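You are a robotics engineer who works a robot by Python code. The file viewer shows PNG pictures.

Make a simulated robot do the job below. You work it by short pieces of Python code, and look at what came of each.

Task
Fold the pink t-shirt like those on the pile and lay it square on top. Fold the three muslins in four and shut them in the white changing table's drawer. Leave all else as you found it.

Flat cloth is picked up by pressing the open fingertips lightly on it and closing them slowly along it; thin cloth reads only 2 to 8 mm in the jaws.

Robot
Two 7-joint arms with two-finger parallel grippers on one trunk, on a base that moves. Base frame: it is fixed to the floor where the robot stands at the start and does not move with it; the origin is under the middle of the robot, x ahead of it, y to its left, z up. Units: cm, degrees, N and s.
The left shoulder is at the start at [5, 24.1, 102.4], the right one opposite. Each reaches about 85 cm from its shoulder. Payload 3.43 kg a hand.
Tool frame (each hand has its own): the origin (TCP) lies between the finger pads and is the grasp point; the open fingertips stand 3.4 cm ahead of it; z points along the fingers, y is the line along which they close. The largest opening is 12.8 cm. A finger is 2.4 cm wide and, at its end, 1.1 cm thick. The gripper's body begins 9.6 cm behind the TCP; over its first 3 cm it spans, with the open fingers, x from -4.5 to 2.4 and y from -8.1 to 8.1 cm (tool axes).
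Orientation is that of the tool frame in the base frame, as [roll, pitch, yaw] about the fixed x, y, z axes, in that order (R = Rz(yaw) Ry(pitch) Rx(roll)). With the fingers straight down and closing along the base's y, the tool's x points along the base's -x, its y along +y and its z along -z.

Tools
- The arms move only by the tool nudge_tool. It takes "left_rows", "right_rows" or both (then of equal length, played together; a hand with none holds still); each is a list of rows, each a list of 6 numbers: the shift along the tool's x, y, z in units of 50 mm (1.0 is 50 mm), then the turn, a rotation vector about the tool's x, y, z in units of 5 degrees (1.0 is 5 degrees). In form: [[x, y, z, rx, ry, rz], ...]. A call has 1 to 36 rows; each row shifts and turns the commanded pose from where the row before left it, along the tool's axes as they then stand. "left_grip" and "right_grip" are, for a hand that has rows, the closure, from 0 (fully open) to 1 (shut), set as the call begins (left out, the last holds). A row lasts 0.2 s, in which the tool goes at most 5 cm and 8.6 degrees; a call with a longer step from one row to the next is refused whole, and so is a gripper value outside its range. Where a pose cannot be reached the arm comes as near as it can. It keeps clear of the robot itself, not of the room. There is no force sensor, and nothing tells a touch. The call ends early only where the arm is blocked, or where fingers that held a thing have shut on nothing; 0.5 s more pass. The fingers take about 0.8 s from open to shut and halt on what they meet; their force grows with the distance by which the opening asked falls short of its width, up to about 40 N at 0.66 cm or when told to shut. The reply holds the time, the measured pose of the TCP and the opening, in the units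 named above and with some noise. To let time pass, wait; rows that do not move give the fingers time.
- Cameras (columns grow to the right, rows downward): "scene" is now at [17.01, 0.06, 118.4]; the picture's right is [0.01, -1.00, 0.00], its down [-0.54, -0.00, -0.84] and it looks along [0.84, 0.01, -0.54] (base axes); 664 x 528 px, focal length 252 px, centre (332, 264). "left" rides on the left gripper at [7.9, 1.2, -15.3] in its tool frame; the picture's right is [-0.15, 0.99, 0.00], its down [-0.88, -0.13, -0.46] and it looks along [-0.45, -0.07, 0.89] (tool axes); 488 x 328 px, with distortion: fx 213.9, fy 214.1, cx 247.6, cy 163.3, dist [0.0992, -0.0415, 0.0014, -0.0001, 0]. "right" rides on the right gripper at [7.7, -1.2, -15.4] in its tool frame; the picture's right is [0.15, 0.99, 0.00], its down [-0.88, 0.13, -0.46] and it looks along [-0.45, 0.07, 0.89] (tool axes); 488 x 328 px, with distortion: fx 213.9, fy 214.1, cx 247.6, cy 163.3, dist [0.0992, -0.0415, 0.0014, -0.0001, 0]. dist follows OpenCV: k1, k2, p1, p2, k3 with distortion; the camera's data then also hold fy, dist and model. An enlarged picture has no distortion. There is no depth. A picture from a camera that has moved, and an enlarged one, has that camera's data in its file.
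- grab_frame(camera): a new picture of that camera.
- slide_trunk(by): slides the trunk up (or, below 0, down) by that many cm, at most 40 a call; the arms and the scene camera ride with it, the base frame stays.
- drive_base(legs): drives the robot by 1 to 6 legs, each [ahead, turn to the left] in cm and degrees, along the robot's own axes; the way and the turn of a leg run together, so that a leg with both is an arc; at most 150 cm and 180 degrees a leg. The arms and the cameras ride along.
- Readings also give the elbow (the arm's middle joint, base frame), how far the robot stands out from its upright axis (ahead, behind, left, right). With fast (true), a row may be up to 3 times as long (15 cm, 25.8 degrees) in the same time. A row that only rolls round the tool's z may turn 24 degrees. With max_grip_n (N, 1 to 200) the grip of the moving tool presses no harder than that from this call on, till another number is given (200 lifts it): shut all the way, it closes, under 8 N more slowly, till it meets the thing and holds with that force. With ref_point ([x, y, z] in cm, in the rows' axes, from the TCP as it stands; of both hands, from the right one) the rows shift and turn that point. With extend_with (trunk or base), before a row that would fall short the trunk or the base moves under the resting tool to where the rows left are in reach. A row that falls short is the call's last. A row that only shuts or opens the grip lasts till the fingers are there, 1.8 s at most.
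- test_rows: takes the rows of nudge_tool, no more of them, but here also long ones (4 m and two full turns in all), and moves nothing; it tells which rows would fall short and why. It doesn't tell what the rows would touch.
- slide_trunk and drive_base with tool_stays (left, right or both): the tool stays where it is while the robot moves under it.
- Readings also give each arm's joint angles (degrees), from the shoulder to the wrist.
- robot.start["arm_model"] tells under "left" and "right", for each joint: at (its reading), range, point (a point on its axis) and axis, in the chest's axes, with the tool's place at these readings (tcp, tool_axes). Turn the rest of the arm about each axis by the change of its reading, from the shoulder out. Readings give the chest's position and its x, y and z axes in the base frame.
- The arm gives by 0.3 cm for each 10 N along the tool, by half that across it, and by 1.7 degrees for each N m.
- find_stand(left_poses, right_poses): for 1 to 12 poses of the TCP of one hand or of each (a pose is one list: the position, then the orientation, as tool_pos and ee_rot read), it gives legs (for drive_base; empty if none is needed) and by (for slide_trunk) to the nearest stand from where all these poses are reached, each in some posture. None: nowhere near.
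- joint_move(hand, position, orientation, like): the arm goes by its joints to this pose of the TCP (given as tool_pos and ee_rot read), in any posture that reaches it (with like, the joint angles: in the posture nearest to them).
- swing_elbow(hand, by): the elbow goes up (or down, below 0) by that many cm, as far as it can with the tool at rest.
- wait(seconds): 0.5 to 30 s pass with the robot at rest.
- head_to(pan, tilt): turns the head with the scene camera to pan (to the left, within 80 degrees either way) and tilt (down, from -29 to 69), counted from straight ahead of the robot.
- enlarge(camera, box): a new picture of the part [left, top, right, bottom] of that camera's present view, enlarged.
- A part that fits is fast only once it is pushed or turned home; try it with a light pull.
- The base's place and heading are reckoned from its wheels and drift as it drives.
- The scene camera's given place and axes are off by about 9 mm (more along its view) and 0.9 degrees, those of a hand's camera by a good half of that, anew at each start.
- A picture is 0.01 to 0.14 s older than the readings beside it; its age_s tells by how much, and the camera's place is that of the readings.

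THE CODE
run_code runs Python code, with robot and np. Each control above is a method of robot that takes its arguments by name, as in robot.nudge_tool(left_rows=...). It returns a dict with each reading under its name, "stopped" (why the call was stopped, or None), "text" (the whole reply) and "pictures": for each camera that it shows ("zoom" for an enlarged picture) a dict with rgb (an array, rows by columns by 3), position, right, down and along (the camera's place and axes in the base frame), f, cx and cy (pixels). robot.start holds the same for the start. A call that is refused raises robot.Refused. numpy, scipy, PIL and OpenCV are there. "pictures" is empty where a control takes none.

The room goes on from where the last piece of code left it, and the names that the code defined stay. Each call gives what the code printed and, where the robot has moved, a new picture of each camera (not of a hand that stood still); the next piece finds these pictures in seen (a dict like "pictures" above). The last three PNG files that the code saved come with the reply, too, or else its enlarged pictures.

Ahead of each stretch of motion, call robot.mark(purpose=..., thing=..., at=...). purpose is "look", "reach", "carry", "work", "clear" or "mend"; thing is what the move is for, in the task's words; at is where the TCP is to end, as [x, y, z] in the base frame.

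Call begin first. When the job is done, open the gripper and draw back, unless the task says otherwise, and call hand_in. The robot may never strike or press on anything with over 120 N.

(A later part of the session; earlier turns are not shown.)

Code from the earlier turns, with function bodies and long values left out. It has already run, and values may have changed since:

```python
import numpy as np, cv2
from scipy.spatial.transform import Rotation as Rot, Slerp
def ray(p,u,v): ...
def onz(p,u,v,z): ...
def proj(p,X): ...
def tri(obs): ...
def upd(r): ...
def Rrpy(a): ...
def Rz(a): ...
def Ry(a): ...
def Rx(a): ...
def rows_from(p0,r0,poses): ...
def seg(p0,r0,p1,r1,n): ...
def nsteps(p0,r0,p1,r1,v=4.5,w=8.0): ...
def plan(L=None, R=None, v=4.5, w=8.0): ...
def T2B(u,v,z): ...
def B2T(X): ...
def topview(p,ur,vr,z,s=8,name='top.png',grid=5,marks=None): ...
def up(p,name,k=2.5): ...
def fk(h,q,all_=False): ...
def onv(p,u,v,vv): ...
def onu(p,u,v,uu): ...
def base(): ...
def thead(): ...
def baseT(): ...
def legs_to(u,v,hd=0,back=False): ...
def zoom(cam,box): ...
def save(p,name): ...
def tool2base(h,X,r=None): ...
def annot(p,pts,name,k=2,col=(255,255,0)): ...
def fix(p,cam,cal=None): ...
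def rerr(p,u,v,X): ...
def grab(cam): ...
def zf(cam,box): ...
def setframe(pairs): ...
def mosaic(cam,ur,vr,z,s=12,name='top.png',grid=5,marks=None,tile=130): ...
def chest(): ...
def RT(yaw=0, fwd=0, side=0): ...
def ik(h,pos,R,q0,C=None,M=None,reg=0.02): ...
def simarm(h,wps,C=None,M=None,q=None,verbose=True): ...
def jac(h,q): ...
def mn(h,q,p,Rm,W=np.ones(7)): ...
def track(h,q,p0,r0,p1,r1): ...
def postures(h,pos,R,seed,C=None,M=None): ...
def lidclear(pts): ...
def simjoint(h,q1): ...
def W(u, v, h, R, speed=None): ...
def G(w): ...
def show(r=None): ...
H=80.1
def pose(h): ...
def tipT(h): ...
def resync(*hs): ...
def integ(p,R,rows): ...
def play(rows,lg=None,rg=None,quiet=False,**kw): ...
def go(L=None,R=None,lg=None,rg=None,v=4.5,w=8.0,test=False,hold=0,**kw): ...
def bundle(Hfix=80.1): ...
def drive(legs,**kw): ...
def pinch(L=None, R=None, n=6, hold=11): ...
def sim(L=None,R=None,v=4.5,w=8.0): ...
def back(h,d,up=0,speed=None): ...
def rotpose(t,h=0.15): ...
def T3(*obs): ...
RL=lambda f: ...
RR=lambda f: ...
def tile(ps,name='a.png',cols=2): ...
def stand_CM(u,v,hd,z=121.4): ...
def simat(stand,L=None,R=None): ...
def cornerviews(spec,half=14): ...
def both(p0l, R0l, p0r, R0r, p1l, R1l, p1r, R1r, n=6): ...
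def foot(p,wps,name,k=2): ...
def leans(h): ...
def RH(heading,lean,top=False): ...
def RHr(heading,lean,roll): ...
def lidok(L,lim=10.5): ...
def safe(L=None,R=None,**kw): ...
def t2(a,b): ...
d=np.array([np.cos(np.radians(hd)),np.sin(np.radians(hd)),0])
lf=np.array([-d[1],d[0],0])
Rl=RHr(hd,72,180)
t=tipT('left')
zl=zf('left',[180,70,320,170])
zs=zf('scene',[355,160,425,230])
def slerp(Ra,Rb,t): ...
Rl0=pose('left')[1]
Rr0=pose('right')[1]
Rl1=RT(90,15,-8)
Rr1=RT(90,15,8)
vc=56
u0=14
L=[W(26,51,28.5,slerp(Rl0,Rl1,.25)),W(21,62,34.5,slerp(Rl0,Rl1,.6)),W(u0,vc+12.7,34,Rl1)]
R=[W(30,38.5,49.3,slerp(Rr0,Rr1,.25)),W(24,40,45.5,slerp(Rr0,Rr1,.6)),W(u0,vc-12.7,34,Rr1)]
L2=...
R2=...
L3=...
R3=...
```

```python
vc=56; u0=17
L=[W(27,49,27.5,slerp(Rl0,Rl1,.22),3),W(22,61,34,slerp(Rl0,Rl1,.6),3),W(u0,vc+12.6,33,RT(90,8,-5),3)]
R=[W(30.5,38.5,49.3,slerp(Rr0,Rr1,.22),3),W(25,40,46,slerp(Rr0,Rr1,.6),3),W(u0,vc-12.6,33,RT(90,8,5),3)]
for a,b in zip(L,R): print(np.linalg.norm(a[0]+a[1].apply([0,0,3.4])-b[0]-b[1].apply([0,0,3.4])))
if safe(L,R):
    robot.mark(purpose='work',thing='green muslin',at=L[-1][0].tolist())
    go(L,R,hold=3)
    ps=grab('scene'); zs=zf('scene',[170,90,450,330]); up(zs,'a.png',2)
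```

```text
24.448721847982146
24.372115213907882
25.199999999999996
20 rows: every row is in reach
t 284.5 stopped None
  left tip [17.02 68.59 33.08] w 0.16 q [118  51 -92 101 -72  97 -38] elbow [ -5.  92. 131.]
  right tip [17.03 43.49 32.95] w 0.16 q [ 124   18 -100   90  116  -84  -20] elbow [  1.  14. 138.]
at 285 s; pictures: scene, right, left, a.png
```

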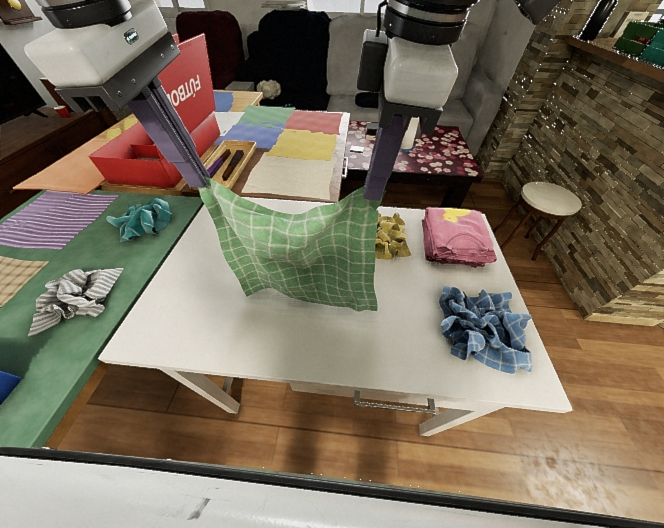

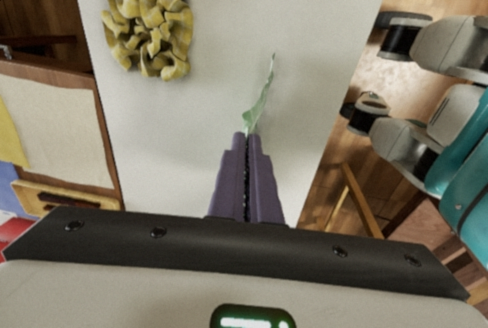

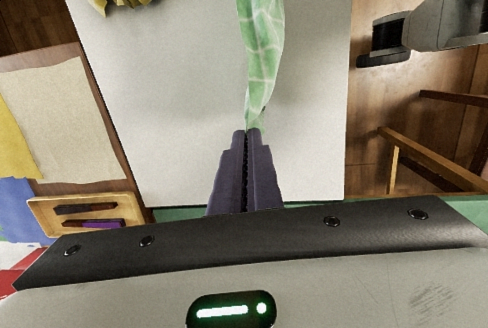

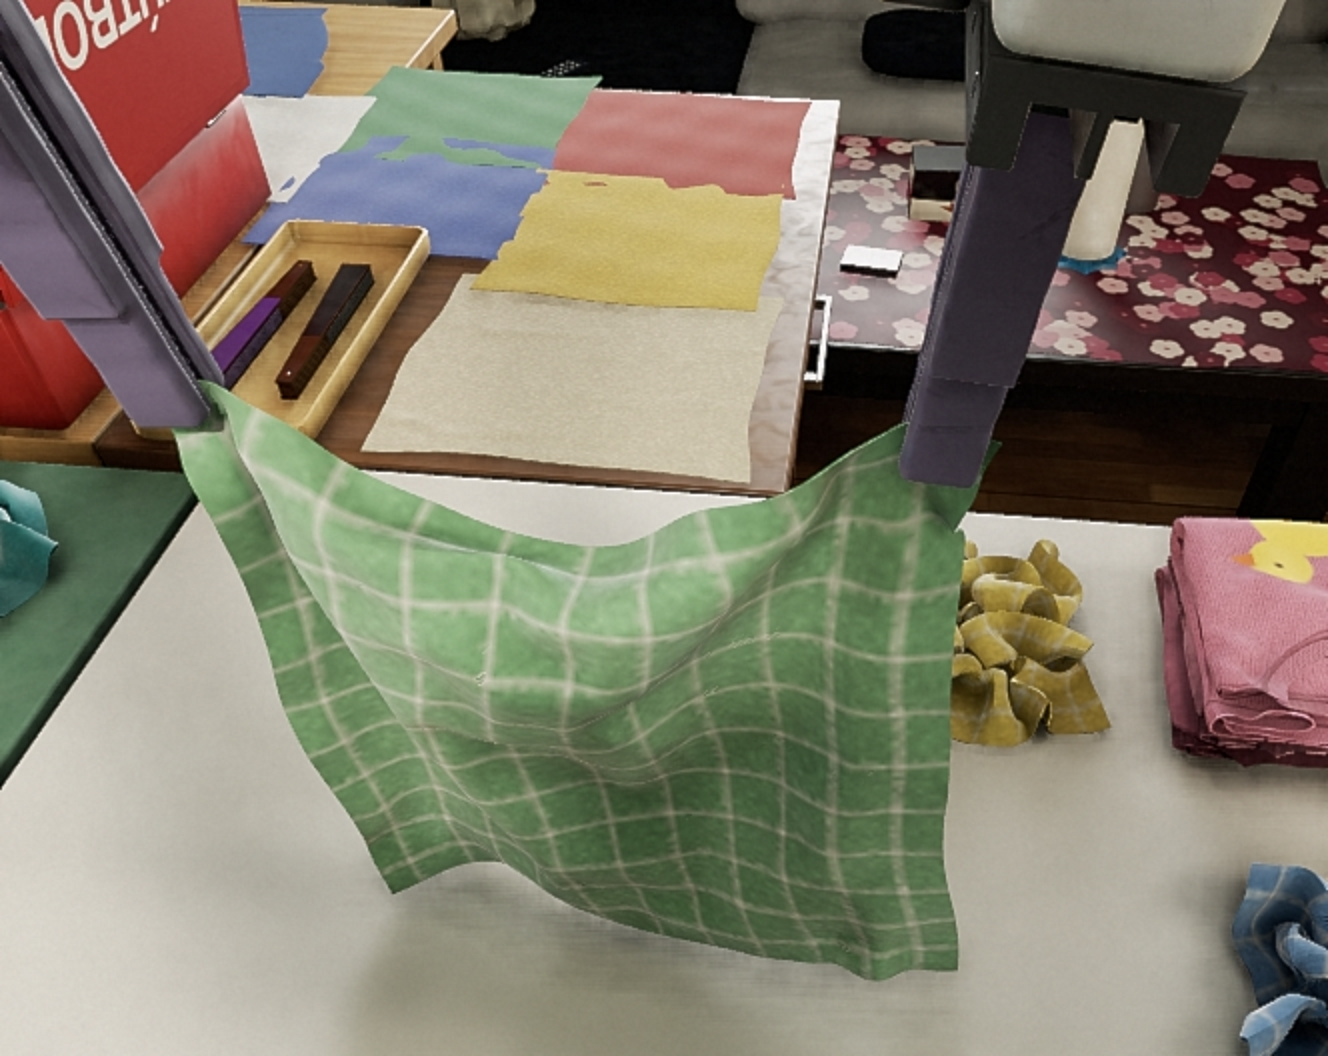

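```python
def OU(p,x,y,u,k=2):
    X=onu(p,x/k,y/k,u); return X
top=[(200,380),(250,405),(320,452),(410,500),(500,532),(580,546),(620,544),(690,513),(790,490),(850,452),(902,424)]
P=np.array([OU(zs,*t,17) for t in top]); print(P.round(1)); print(np.linalg.norm(np.diff(P,axis=0),axis=1).sum())
for t in [(175,430),(392,893),(958,968),(1000,442),(965,535),(490,862),(700,945)]: print(t,OU(zs,*t,17))
zr=zf('right',[220,30,320,150]); zl=zf('left',[200,40,320,150]); z3=zf('scene',[350,170,410,225]); z4=zf('scene',[180,160,240,215]); tile([zl,zr,z4,z3],'a.png')
```

```text
[[ 17.   67.6 114.1]
 [ 17.   66.3 113.3]
 [ 17.   64.4 111.6]
 [ 17.   61.7 109.8]
 [ 17.   58.6 108.7]
 [ 17.   55.8 108.3]
 [ 17.   54.3 108.6]
 [ 17.   51.7 110.1]
 [ 17.   48.3 111.4]
 [ 17.   46.4 113. ]
 [ 17.   44.8 114.2]]
26.077843906048773
(175, 430) [ 17.    69.3  112.09]
(392, 893) [17.   68.86 83.61]
(958, 968) [17.   38.24 81.22]
(1000, 442) [ 17.    41.71 113.75]
(965, 535) [ 17.    42.24 110.04]
(490, 862) [17.   62.81 87.44]
(700, 945) [17.   52.26 81.14]
at 286 s; pictures: a.png
```

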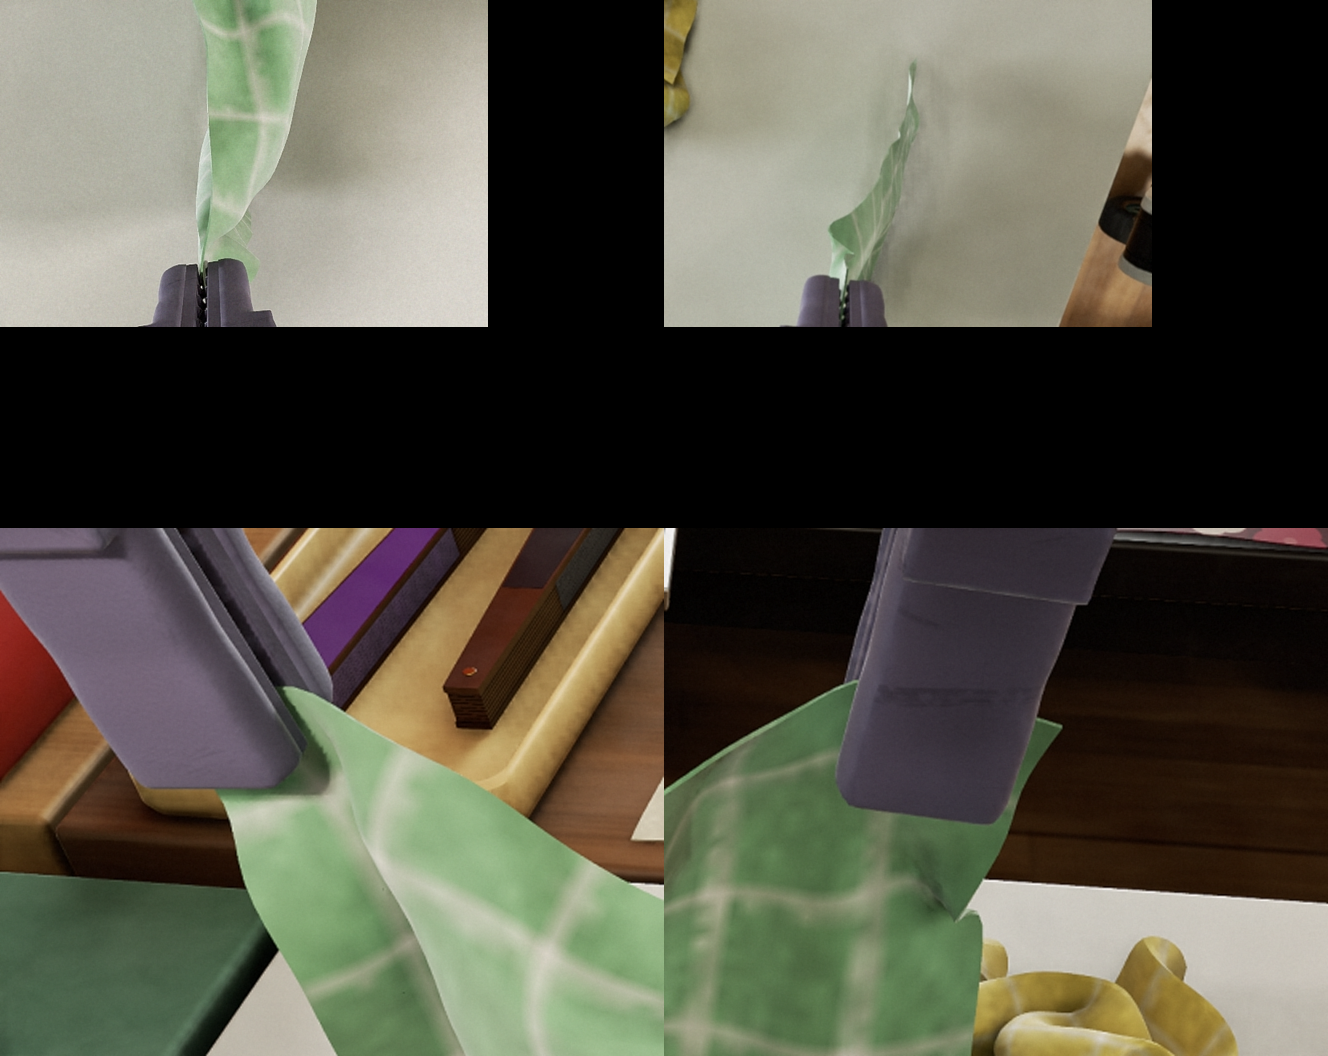

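```python
vc=56.3; hs=14.05
path=[(15.5,31.5,6,1.2),(18,28.5,6,1.5),(22,25.2,7,2),(27,20.5,8,2),(32.5,15.2,12,2)]
L=[W(u,vc+hs,h+0.25,RT(90,f,-5),s) for u,h,f,s in path]; R=[W(u,vc-hs,h-0.25,RT(90,f,5),s) for u,h,f,s in path]
if safe(L,R):
    robot.mark(purpose='work',thing='green muslin',at=L[-1][0].tolist())
    go(L,R,hold=1)
    zs=zf('scene',[200,170,440,350]); up(zs,'a.png',2)
```

```text
17 rows: every row is in reach
t 290.2 stopped None
  left tip [32.47 70.31 15.46] w 0.16 q [ 96  40 -99  75 -87  74 -56] elbow [  1.  88. 124.]
  right tip [32.53 42.32 14.87] w 0.16 q [ 101    9 -109   64  101  -68  -37] elbow [  7.  18. 126.]
at 291 s; pictures: scene, right, left, a.png
```

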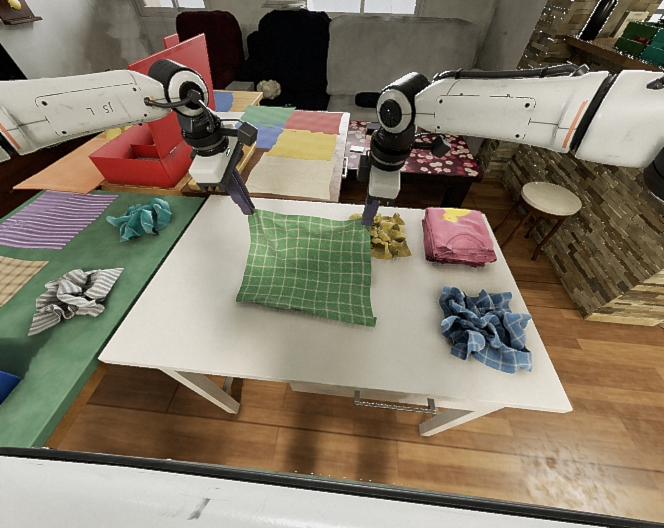

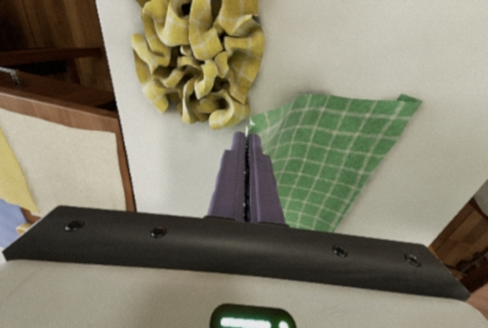

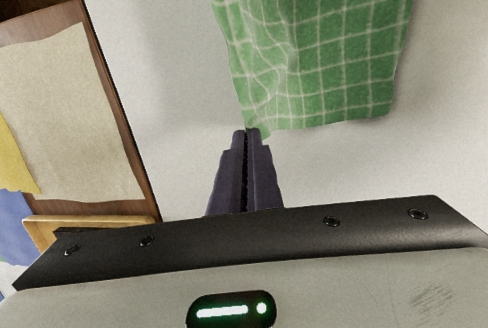

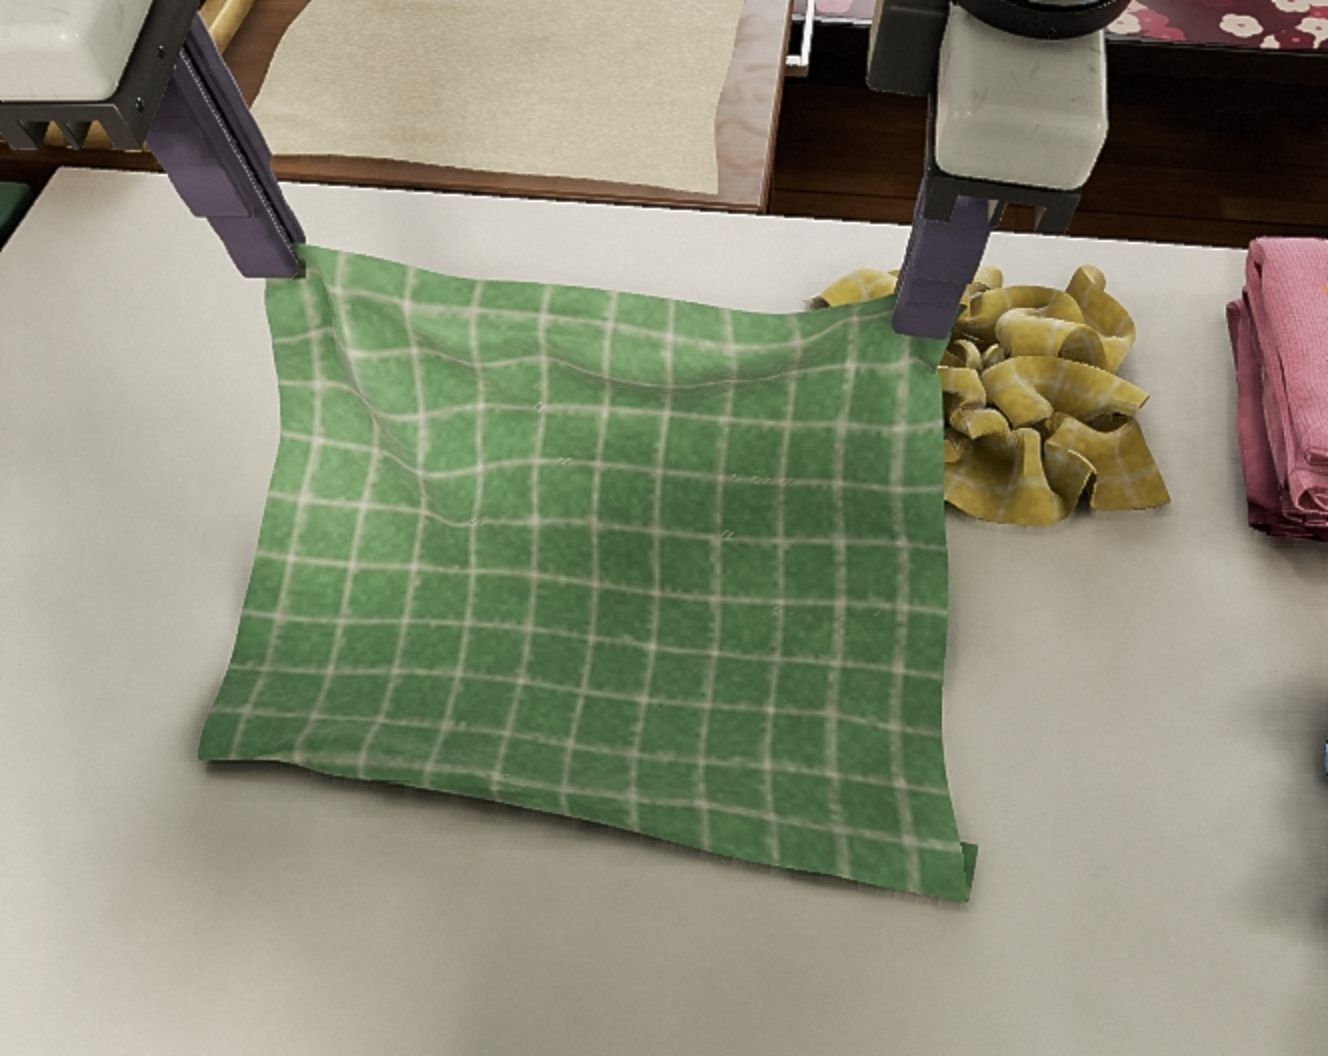

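```python
def OZ(p,x,y,h=0,k=2):
    X=B2T(onz(p,x/k,y/k,H+h)); return X[:2].round(1)
for t,h in [((977,845),0),((967,901),0.6),((200,758),1),((905,838),1),((900,775),0.5),((900,722),0.3),((900,662),0.8),((570,797),1),((572,742),.6),((585,690),.3),((590,637),1)]: print(t,OZ(zs,*t,h))
zr=zf('right',[240,60,440,200]); zl=zf('left',[230,30,430,160]); up(zr,'a.png',2); up(zl,'b.png',2)
```

```text
(977, 845) [15.7 38.2]
(967, 901) [12.7 38.7]
(200, 758) [15.8 72.1]
(905, 838) [15.1 41.3]
(900, 775) [18.5 41.6]
(900, 722) [21.3 41.6]
(900, 662) [24.3 41.7]
(570, 797) [15.6 55.7]
(572, 742) [18.6 56.2]
(585, 690) [21.6 56.1]
(590, 637) [24.1 56.2]
at 291 s; pictures: a.png, b.png
```

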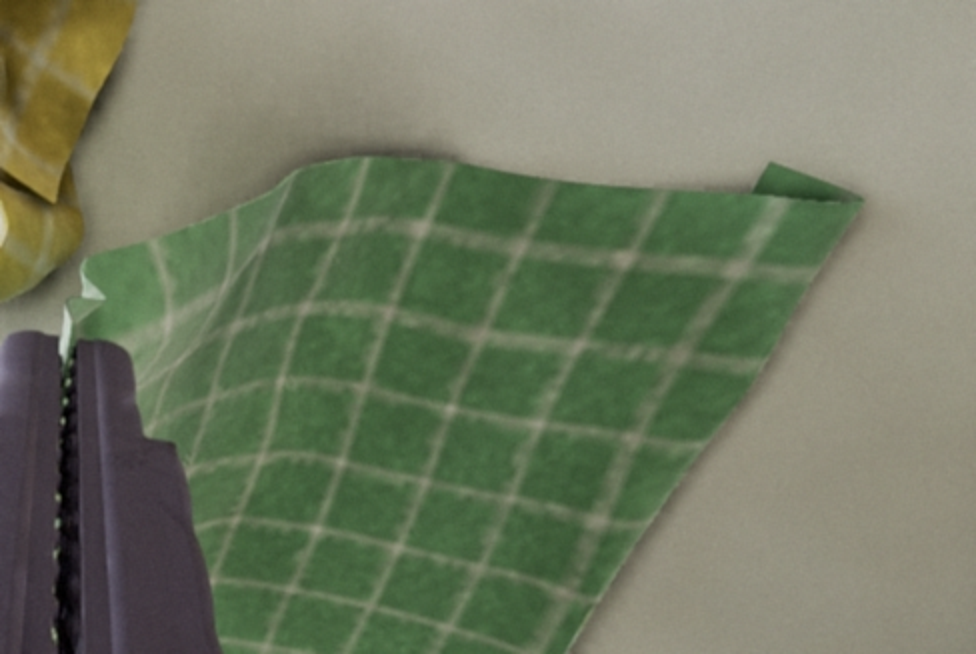

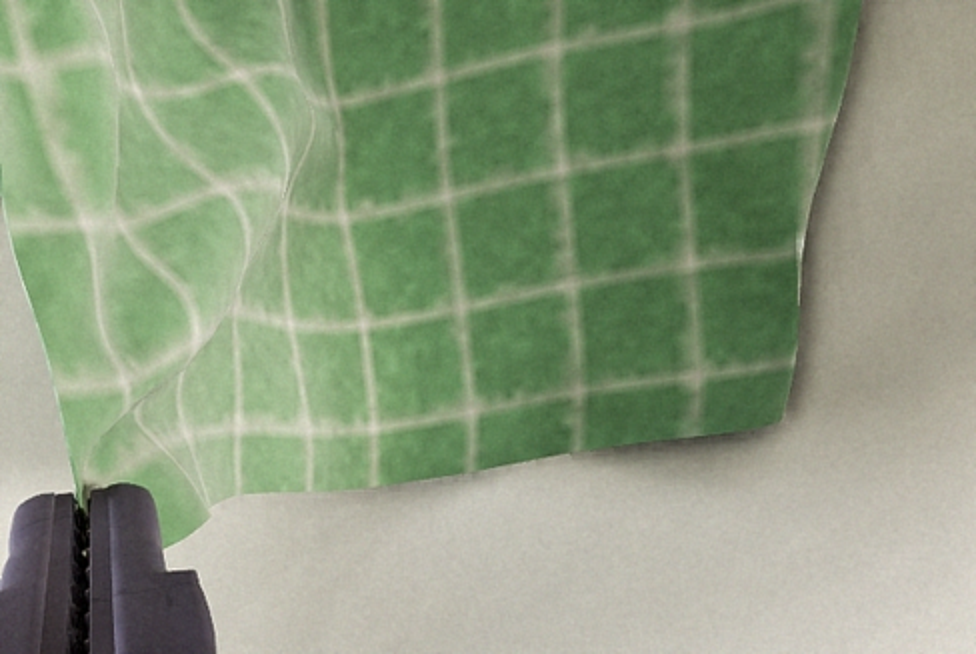

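```python
vc=56.3; hs=14.4
path=[(22,27,9,3),(13,36,8,3),(10,37.5,8,1.5)]
L=[W(u,vc+hs,h+0.25,RT(90,f,-5),s) for u,h,f,s in path]; R=[W(u,vc-hs,h-0.25,RT(90,f,5),s) for u,h,f,s in path]
sim(L[-1:],R[-1:])
if safe(L,R):
    robot.mark(purpose='mend',thing='green muslin',at=L[-1][0].tolist())
    go(L,R,hold=3)
    zs=zf('scene',[130,130,450,380]); up(zs,'a.png',2); zr=zf('right',[200,20,340,150]); zl=zf('left',[180,10,330,150]); tile([zl,zr],'b.png')
```

```text
l [  9.5  71.  121.2] q [125  59 -87 110 -64 105 -34] err 0.0 elbow [-10.  95. 131.] wrist [  6.  73. 144.] lid 21.1
r [  9.5  41.6 120.7] q [131  24 -94 101 122 -89 -12] err 0.0 elbow [ -1.  11. 140.] wrist [  6.  40. 144.] 
14 rows: every row is in reach
t 294.0 stopped None
  left tip [ 9.98 70.58 37.79] w 0.16 q [126  59 -88 110 -64 105 -34] elbow [-10.  95. 132.]
  right tip [10.04 42.01 37.14] w 0.16 q [132  24 -96 101 123 -87 -13] elbow [ -2.  11. 140.]
at 295 s; pictures: scene, right, left, a.png, b.png
```

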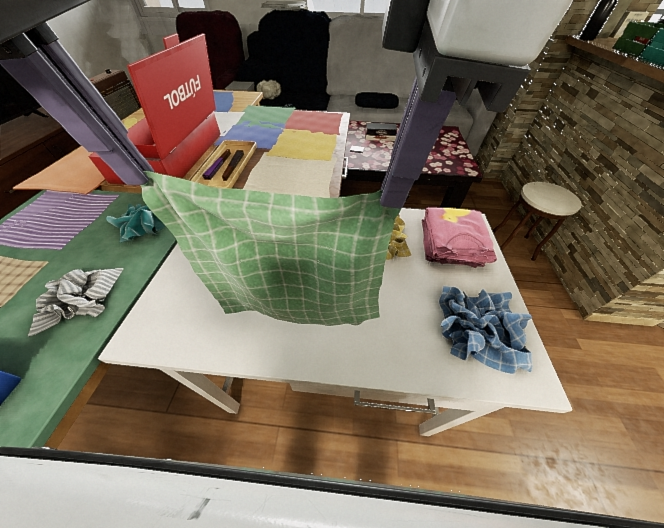

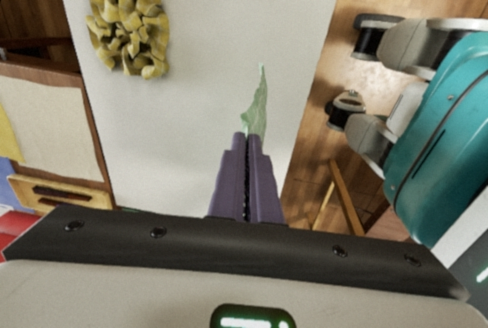

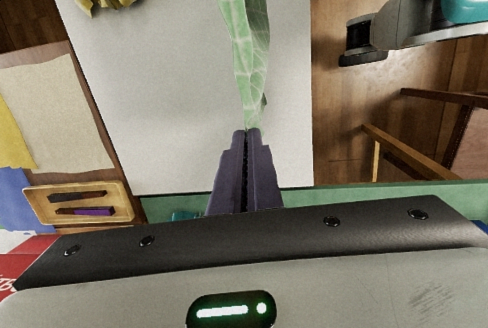

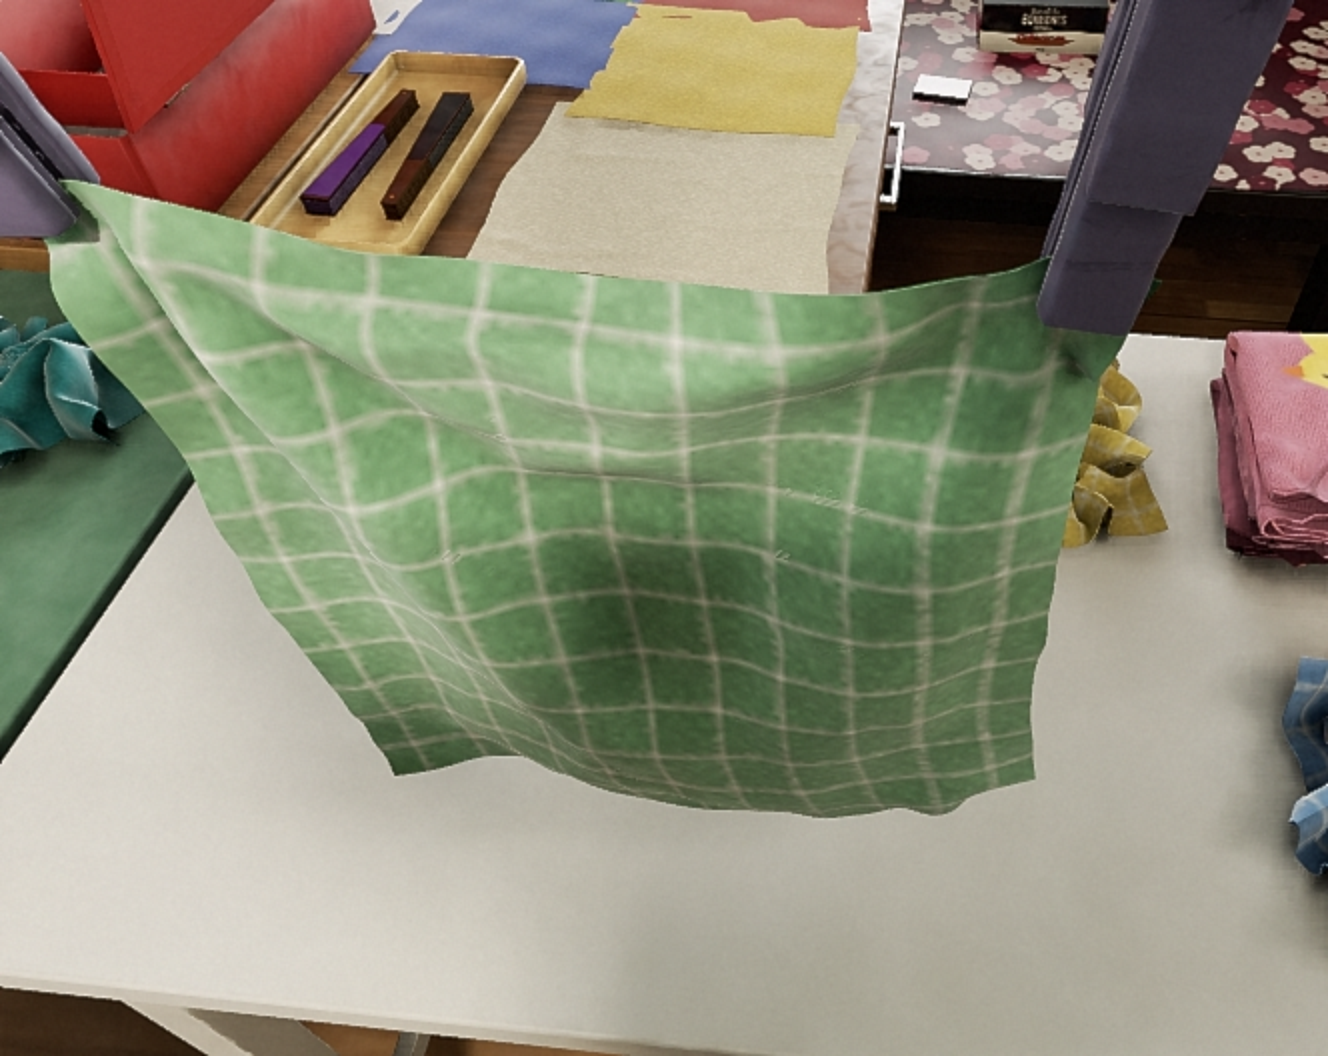

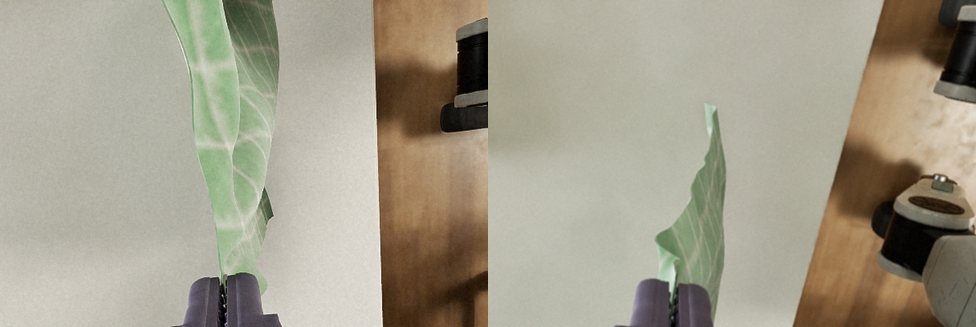

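```python
print(T3((zs,1035/2,778/2),(zr,706-488,104)))
print(T3((zs,395/2,775/2),(zl,273,216)))
z2=zf('scene',[210,280,390,345]); up(z2,'a.png',2)
```

```text
(array([12.18, 38.76,  7.44]), 0.07)
(array([10.55, 71.65,  4.4 ]), 0.07)
at 295 s; pictures: a.png
```

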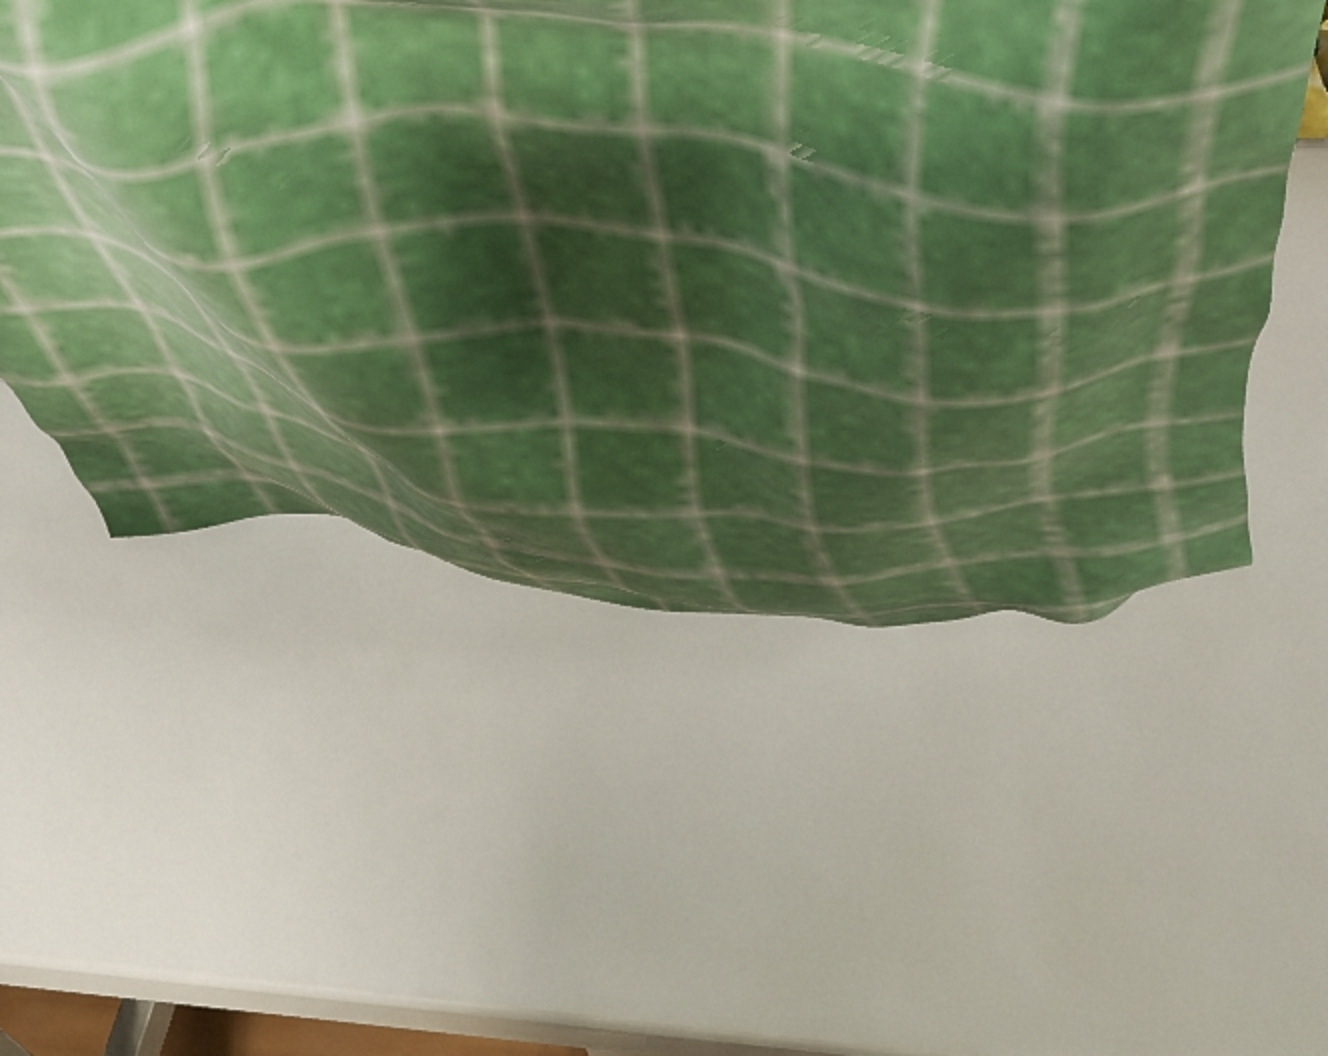

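```python
vc=56.3; hs=14.4
path=[(-3.5,36.5,-8,3),(-3.5,29.5,-8,3),(4,27,-3,3),(16,24,5,3),(26,19.5,9,3),(32,15.5,12,2)]
L=[W(u,vc+hs,h+0.5,RT(90,f,-5),s) for u,h,f,s in path]; R=[W(u,vc-hs,h-0.5,RT(90,f,5),s) for u,h,f,s in path]
sim(L,R); print(safe(L,R))
```

```text
l [ -3.   71.  120.5] q [130  65 -86 122 -43 112 -21] err 0.0 elbow [-13.  97. 131.] wrist [  0.  73. 144.] lid 20.2
l [ -3.   71.  113.5] q [123  71 -90 131 -51 104 -23] err 0.0 elbow [-14.  98. 128.] wrist [  0.  73. 137.] lid 17.0
l [  4.2  71.  111. ] q [117  66 -94 124 -63  99 -30] err 0.0 elbow [-11.  97. 128.] wrist [  5.  73. 134.] lid 17.2
l [ 15.7  71.  108. ] q [111  58 -97 108 -77  90 -40] err 0.0 elbow [ -7.  95. 127.] wrist [ 14.  73. 131.] lid 18.8
l [ 25.5  71.  103.4] q [103  48 -99  89 -83  81 -49] err 0.0 elbow [ -2.  91. 126.] wrist [ 22.  73. 127.] lid 20.2
l [31.3 71.  99.4] q [  98   41 -100   76  -86   74  -56] err 0.0 elbow [  1.  88. 124.] wrist [ 26.  73. 122.] lid 21.3
r [ -3.   41.6 119.5] q [132  26 -90 113 140 -87  -2] err 0.0 elbow [ -2.  10. 141.] wrist [  0.  40. 143.] 
r [ -3.   41.6 112.5] q [127  26 -96 121 132 -78   0] err 0.0 elbow [ -1.  10. 138.] wrist [  0.  40. 136.] 
r [  4.2  41.6 110. ] q [ 123   25 -101  114  123  -77   -6] err 0.0 elbow [  1.  10. 137.] wrist [  5.  40. 133.] 
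r [ 15.7  41.6 107. ] q [ 118   21 -107   99  111  -74  -17] err 0.0 elbow [  3.  12. 134.] wrist [ 14.  40. 130.] 
r [ 25.5  41.6 102.4] q [ 109   15 -110   80  106  -70  -29] err 0.0 elbow [  5.  15. 131.] wrist [ 22.  40. 126.] 
r [31.3 41.6 98.4] q [ 102   10 -112   66  103  -66  -37] err 0.0 elbow [  7.  18. 127.] wrist [ 26.  40. 121.] 
23 rows: every row is in reach
True
at 295 s; pictures: scene
```

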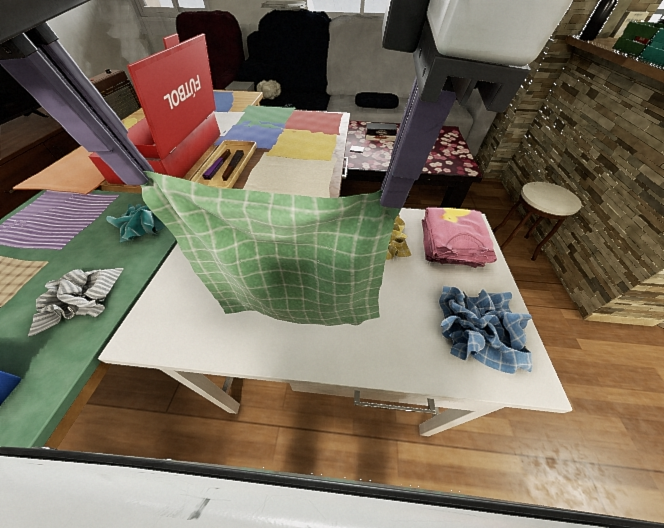

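```python
path=[(0,37,-4,3),(-3.8,35.5,-8,2),(-3.8,28,-8,2),(0,25,-5,2),(16,22,5,2.5),(27,18.5,9,2.5),(33.5,15.5,12,2)]
L=[W(u,vc+hs,h+0.4,RT(90,f,-5),s) for u,h,f,s in path]; R=[W(u,vc-hs,h-0.4,RT(90,f,5),s) for u,h,f,s in path]
if safe(L,R):
    robot.mark(purpose='work',thing='green muslin',at=L[-1][0].tolist())
    go(L,R,hold=1)
    zs=zf('scene',[200,170,440,350]); up(zs,'a.png',2)
```

```text
29 rows: every row is in reach
t 301.8 stopped None
  left tip [33.52 70.63 15.92] w 0.16 q [ 96  38 -99  70 -86  75 -58] elbow [  2.  87. 124.]
  right tip [33.58 41.97 15.1 ] w 0.16 q [ 101    8 -111   60  104  -67  -40] elbow [  7.  19. 126.]
at 302 s; pictures: scene, right, left, a.png
```

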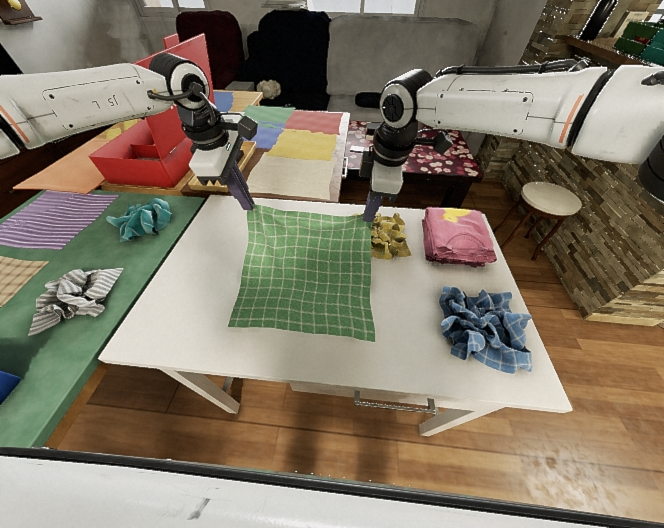

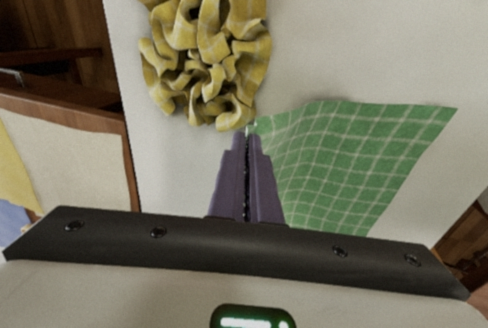

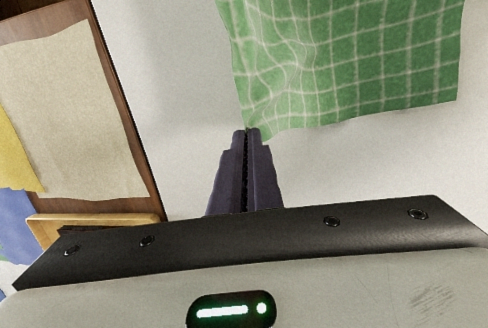

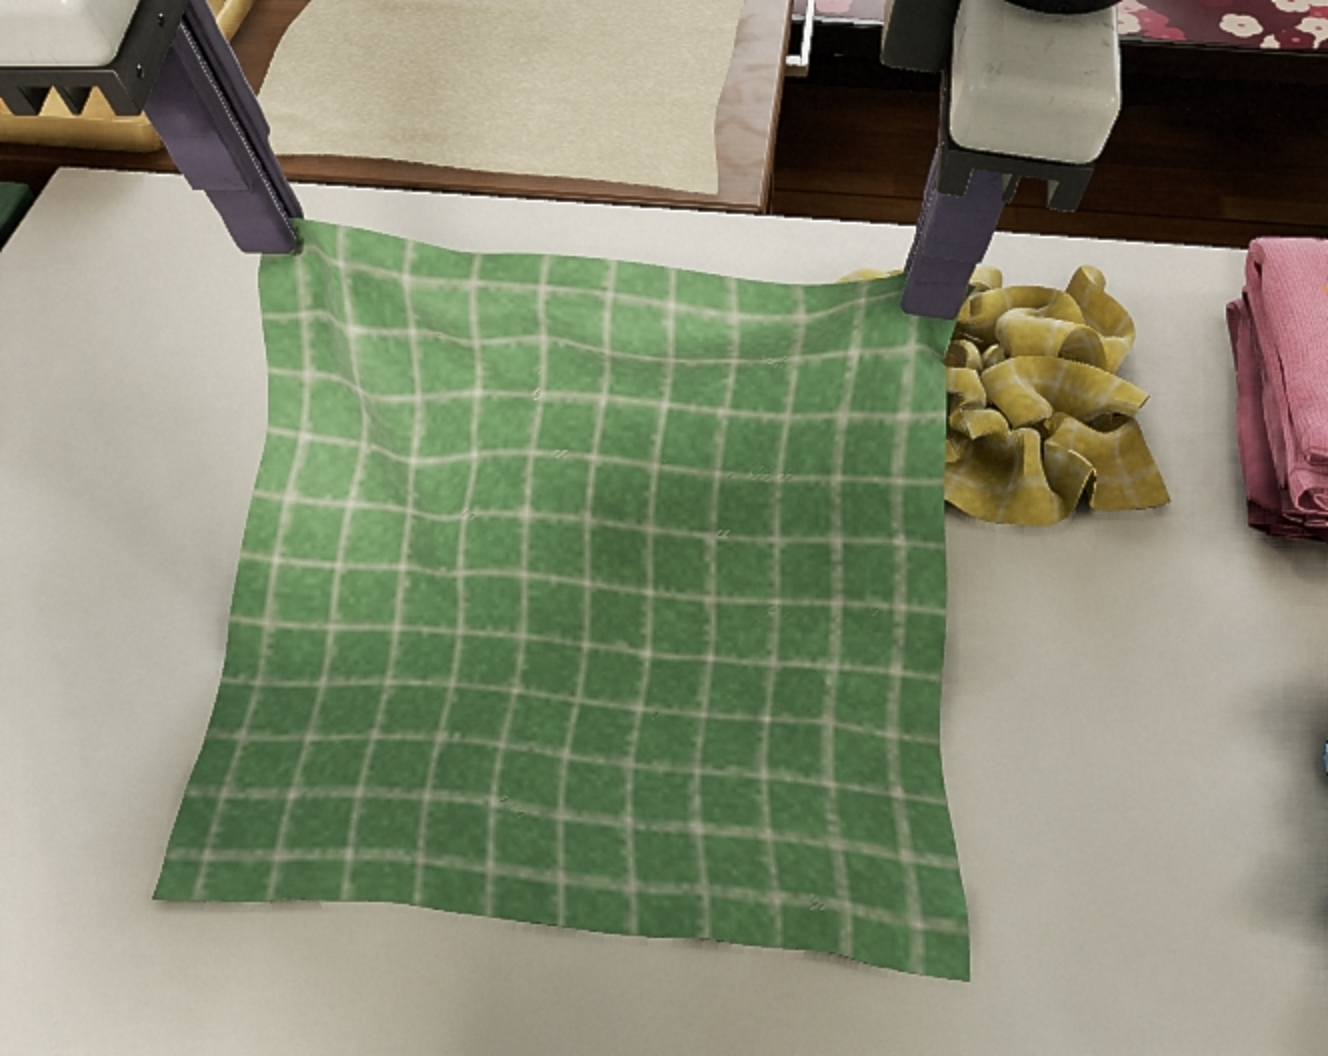

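```python
for t,h in [((154,899),0.2),((400,903),0.1),((560,926),0.1),((760,945),0.1),((969,981),0.1),((915,920),.1),((900,793),0.1),((895,670),0.8),((205,855),.1),((243,738),0.3)]: print(t,OZ(zs,*t,h))
zr=zf('right',[240,70,480,220]); zl=zf('left',[230,20,480,170]); tile([zl,zr],'b.png')
for f in (20,25,30):
    u=13
    L=[W(24,vc+hs,12,RT(90,18,-5)),W(u,vc+hs,1.5,RT(90,f,-5))]; sim(L)
    L=[W(24,vc+hs,12,RT(90,18,-10)),W(u,vc+hs,1.5,RT(90,f,-20))]; sim(L)
```

```text
(154, 899) [ 9.5 72.1]
(400, 903) [10.5 62. ]
(560, 926) [10.1 55.2]
(760, 945) [10.2 47. ]
(969, 981) [ 9.5 38.6]
(915, 920) [11.9 40.8]
(900, 793) [17.8 41.5]
(895, 670) [23.9 41.9]
(205, 855) [11.7 70.7]
(243, 738) [17.4 70.9]
l [23.  71.  95.3] q [  96   56 -104  106 -101   65  -38] err 0.0 elbow [ -5.  94. 123.] wrist [ 16.  73. 118.] lid 16.3
l [11.8 71.  84.8] q [  83   66 -113  126 -130   56  -18] err 0.0 elbow [-10.  97. 119.] wrist [  4.  73. 107.] lid 11.4
l [23.  71.3 95.3] q [  94   59 -102  105  -97   62  -44] err 0.0 elbow [ -6.  95. 122.] wrist [ 16.  75. 117.] lid 15.2
l [11.9 71.9 84.6] q [  79   75 -110  120 -111   37  -43] err 0.0 elbow [-15.  99. 119.] wrist [  4.  80. 105.] lid 8.9
l [23.  71.  95.3] q [  96   56 -104  106 -101   65  -38] err 0.0 elbow [ -5.  94. 123.] wrist [ 16.  73. 118.] lid 16.3
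l [11.6 71.  84.7] q [  80   68 -113  129 -140   55  -12] err 0.0 elbow [-11.  98. 118.] wrist [  2.  73. 106.] lid 10.7
l [23.  71.3 95.3] q [  94   59 -102  105  -97   62  -44] err 0.0 elbow [ -6.  95. 122.] wrist [ 16.  75. 117.] lid 15.2
l [11.6 71.9 84.5] q [  76   77 -111  123 -122   33  -37] err 0.0 elbow [-16.  99. 119.] wrist [  2.  80. 105.] lid 8.0
l [23.  71.  95.3] q [  96   56 -104  106 -101   65  -38] err 0.0 elbow [ -5.  94. 123.] wrist [ 16.  73. 118.] lid 16.3
l [11.3 71.  84.5] q [  77   69 -114  131 -151   55   -6] err 0.0 elbow [-12.  98. 118.] wrist [ -0.  73. 105.] lid 10.1
l [23.  71.3 95.3] q [  94   59 -102  105  -97   62  -44] err 0.0 elbow [ -6.  95. 122.] wrist [ 16.  75. 117.] lid 15.2
l [11.4 71.9 84.4] q [  73   79 -111  125 -136   29  -28] err 0.0 elbow [-17. 100. 118.] wrist [  0.  80. 104.] lid 7.2
at 302 s; pictures: b.png
```

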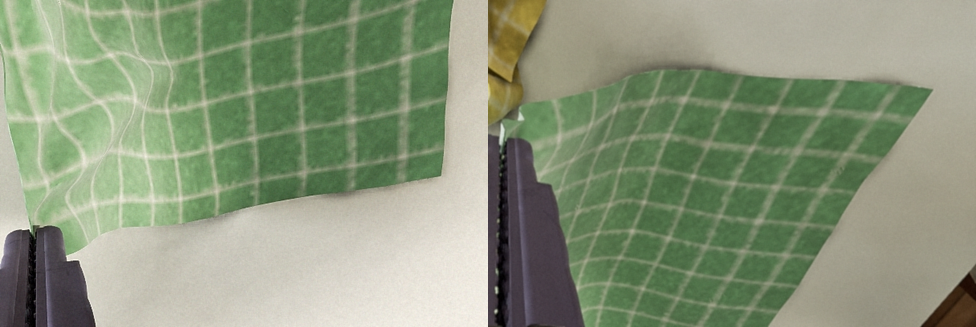

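```python
path=[(27,15,14,15,2.2,0.0),(20.5,11,19,25,2.2,0.5),(14.8,5.0,24,36,2,1.0)]
L=[W(u,70.7+0.1*k,h,RT(90,fl,-5+5*k),s) for u,h,fl,fr,s,k in path]; R=[W(u+0.4*k,41.9-1.0*k,h,RT(90,fr,5-3*k),s) for u,h,fl,fr,s,k in path]
sim(L,R)
if safe(L,R):
    robot.mark(purpose='work',thing='green muslin',at=L[-1][0].tolist())
    go(L,R,hold=1)
    zs=zf('scene',[200,220,420,380]); up(zs,'a.png',2)
    zr=zf('right',[170,60,370,200]); zl=zf('left',[170,40,370,180]); tile([up_ for up_ in (cv2.resize(zl['rgb'],None,fx=1.5,fy=1.5),cv2.resize(zr['rgb'],None,fx=1.5,fy=1.5))],'b.png')
```

```text
l [26.2 71.  98.4] q [  98   50 -101   94  -91   71  -46] err 0.0 elbow [ -3.  92. 124.] wrist [ 20.  73. 121.] lid 18.7
l [19.4 70.9 94.3] q [  96   59 -106  115 -107   67  -30] err 0.0 elbow [ -6.  95. 122.] wrist [ 12.  72. 117.] lid 15.6
l [13.4 70.8 88.2] q [  87   63 -112  129 -132   65  -12] err 0.0 elbow [ -8.  96. 120.] wrist [  4.  71. 110.] lid 12.7
r [26.1 41.6 98.4] q [ 108   16 -115   86   97  -62  -22] err 0.0 elbow [  5.  15. 130.] wrist [ 20.  40. 121.] 
r [19.3 41.2 94.2] q [ 111   16 -124  110   72  -56   10] err 0.0 elbow [  5.  14. 131.] wrist [  9.  40. 116.] 
r [13.2 40.8 87.8] q [ 102    9 -131  122   42  -69   42] err 0.0 elbow [  7.  18. 126.] wrist [ -1.  40. 107.] 
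13 rows: every row is in reach
t 305.6 stopped None
  left tip [14.77 70.83  5.05] w 0.16 q [  88   63 -113  129 -132   64  -12] elbow [ -8.  96. 120.]
  right tip [15.25 41.05  4.91] w 0.16 q [ 101    9 -131  122   41  -70   42] elbow [  7.  18. 126.]
at 306 s; pictures: scene, right, left, a.png, b.png
```

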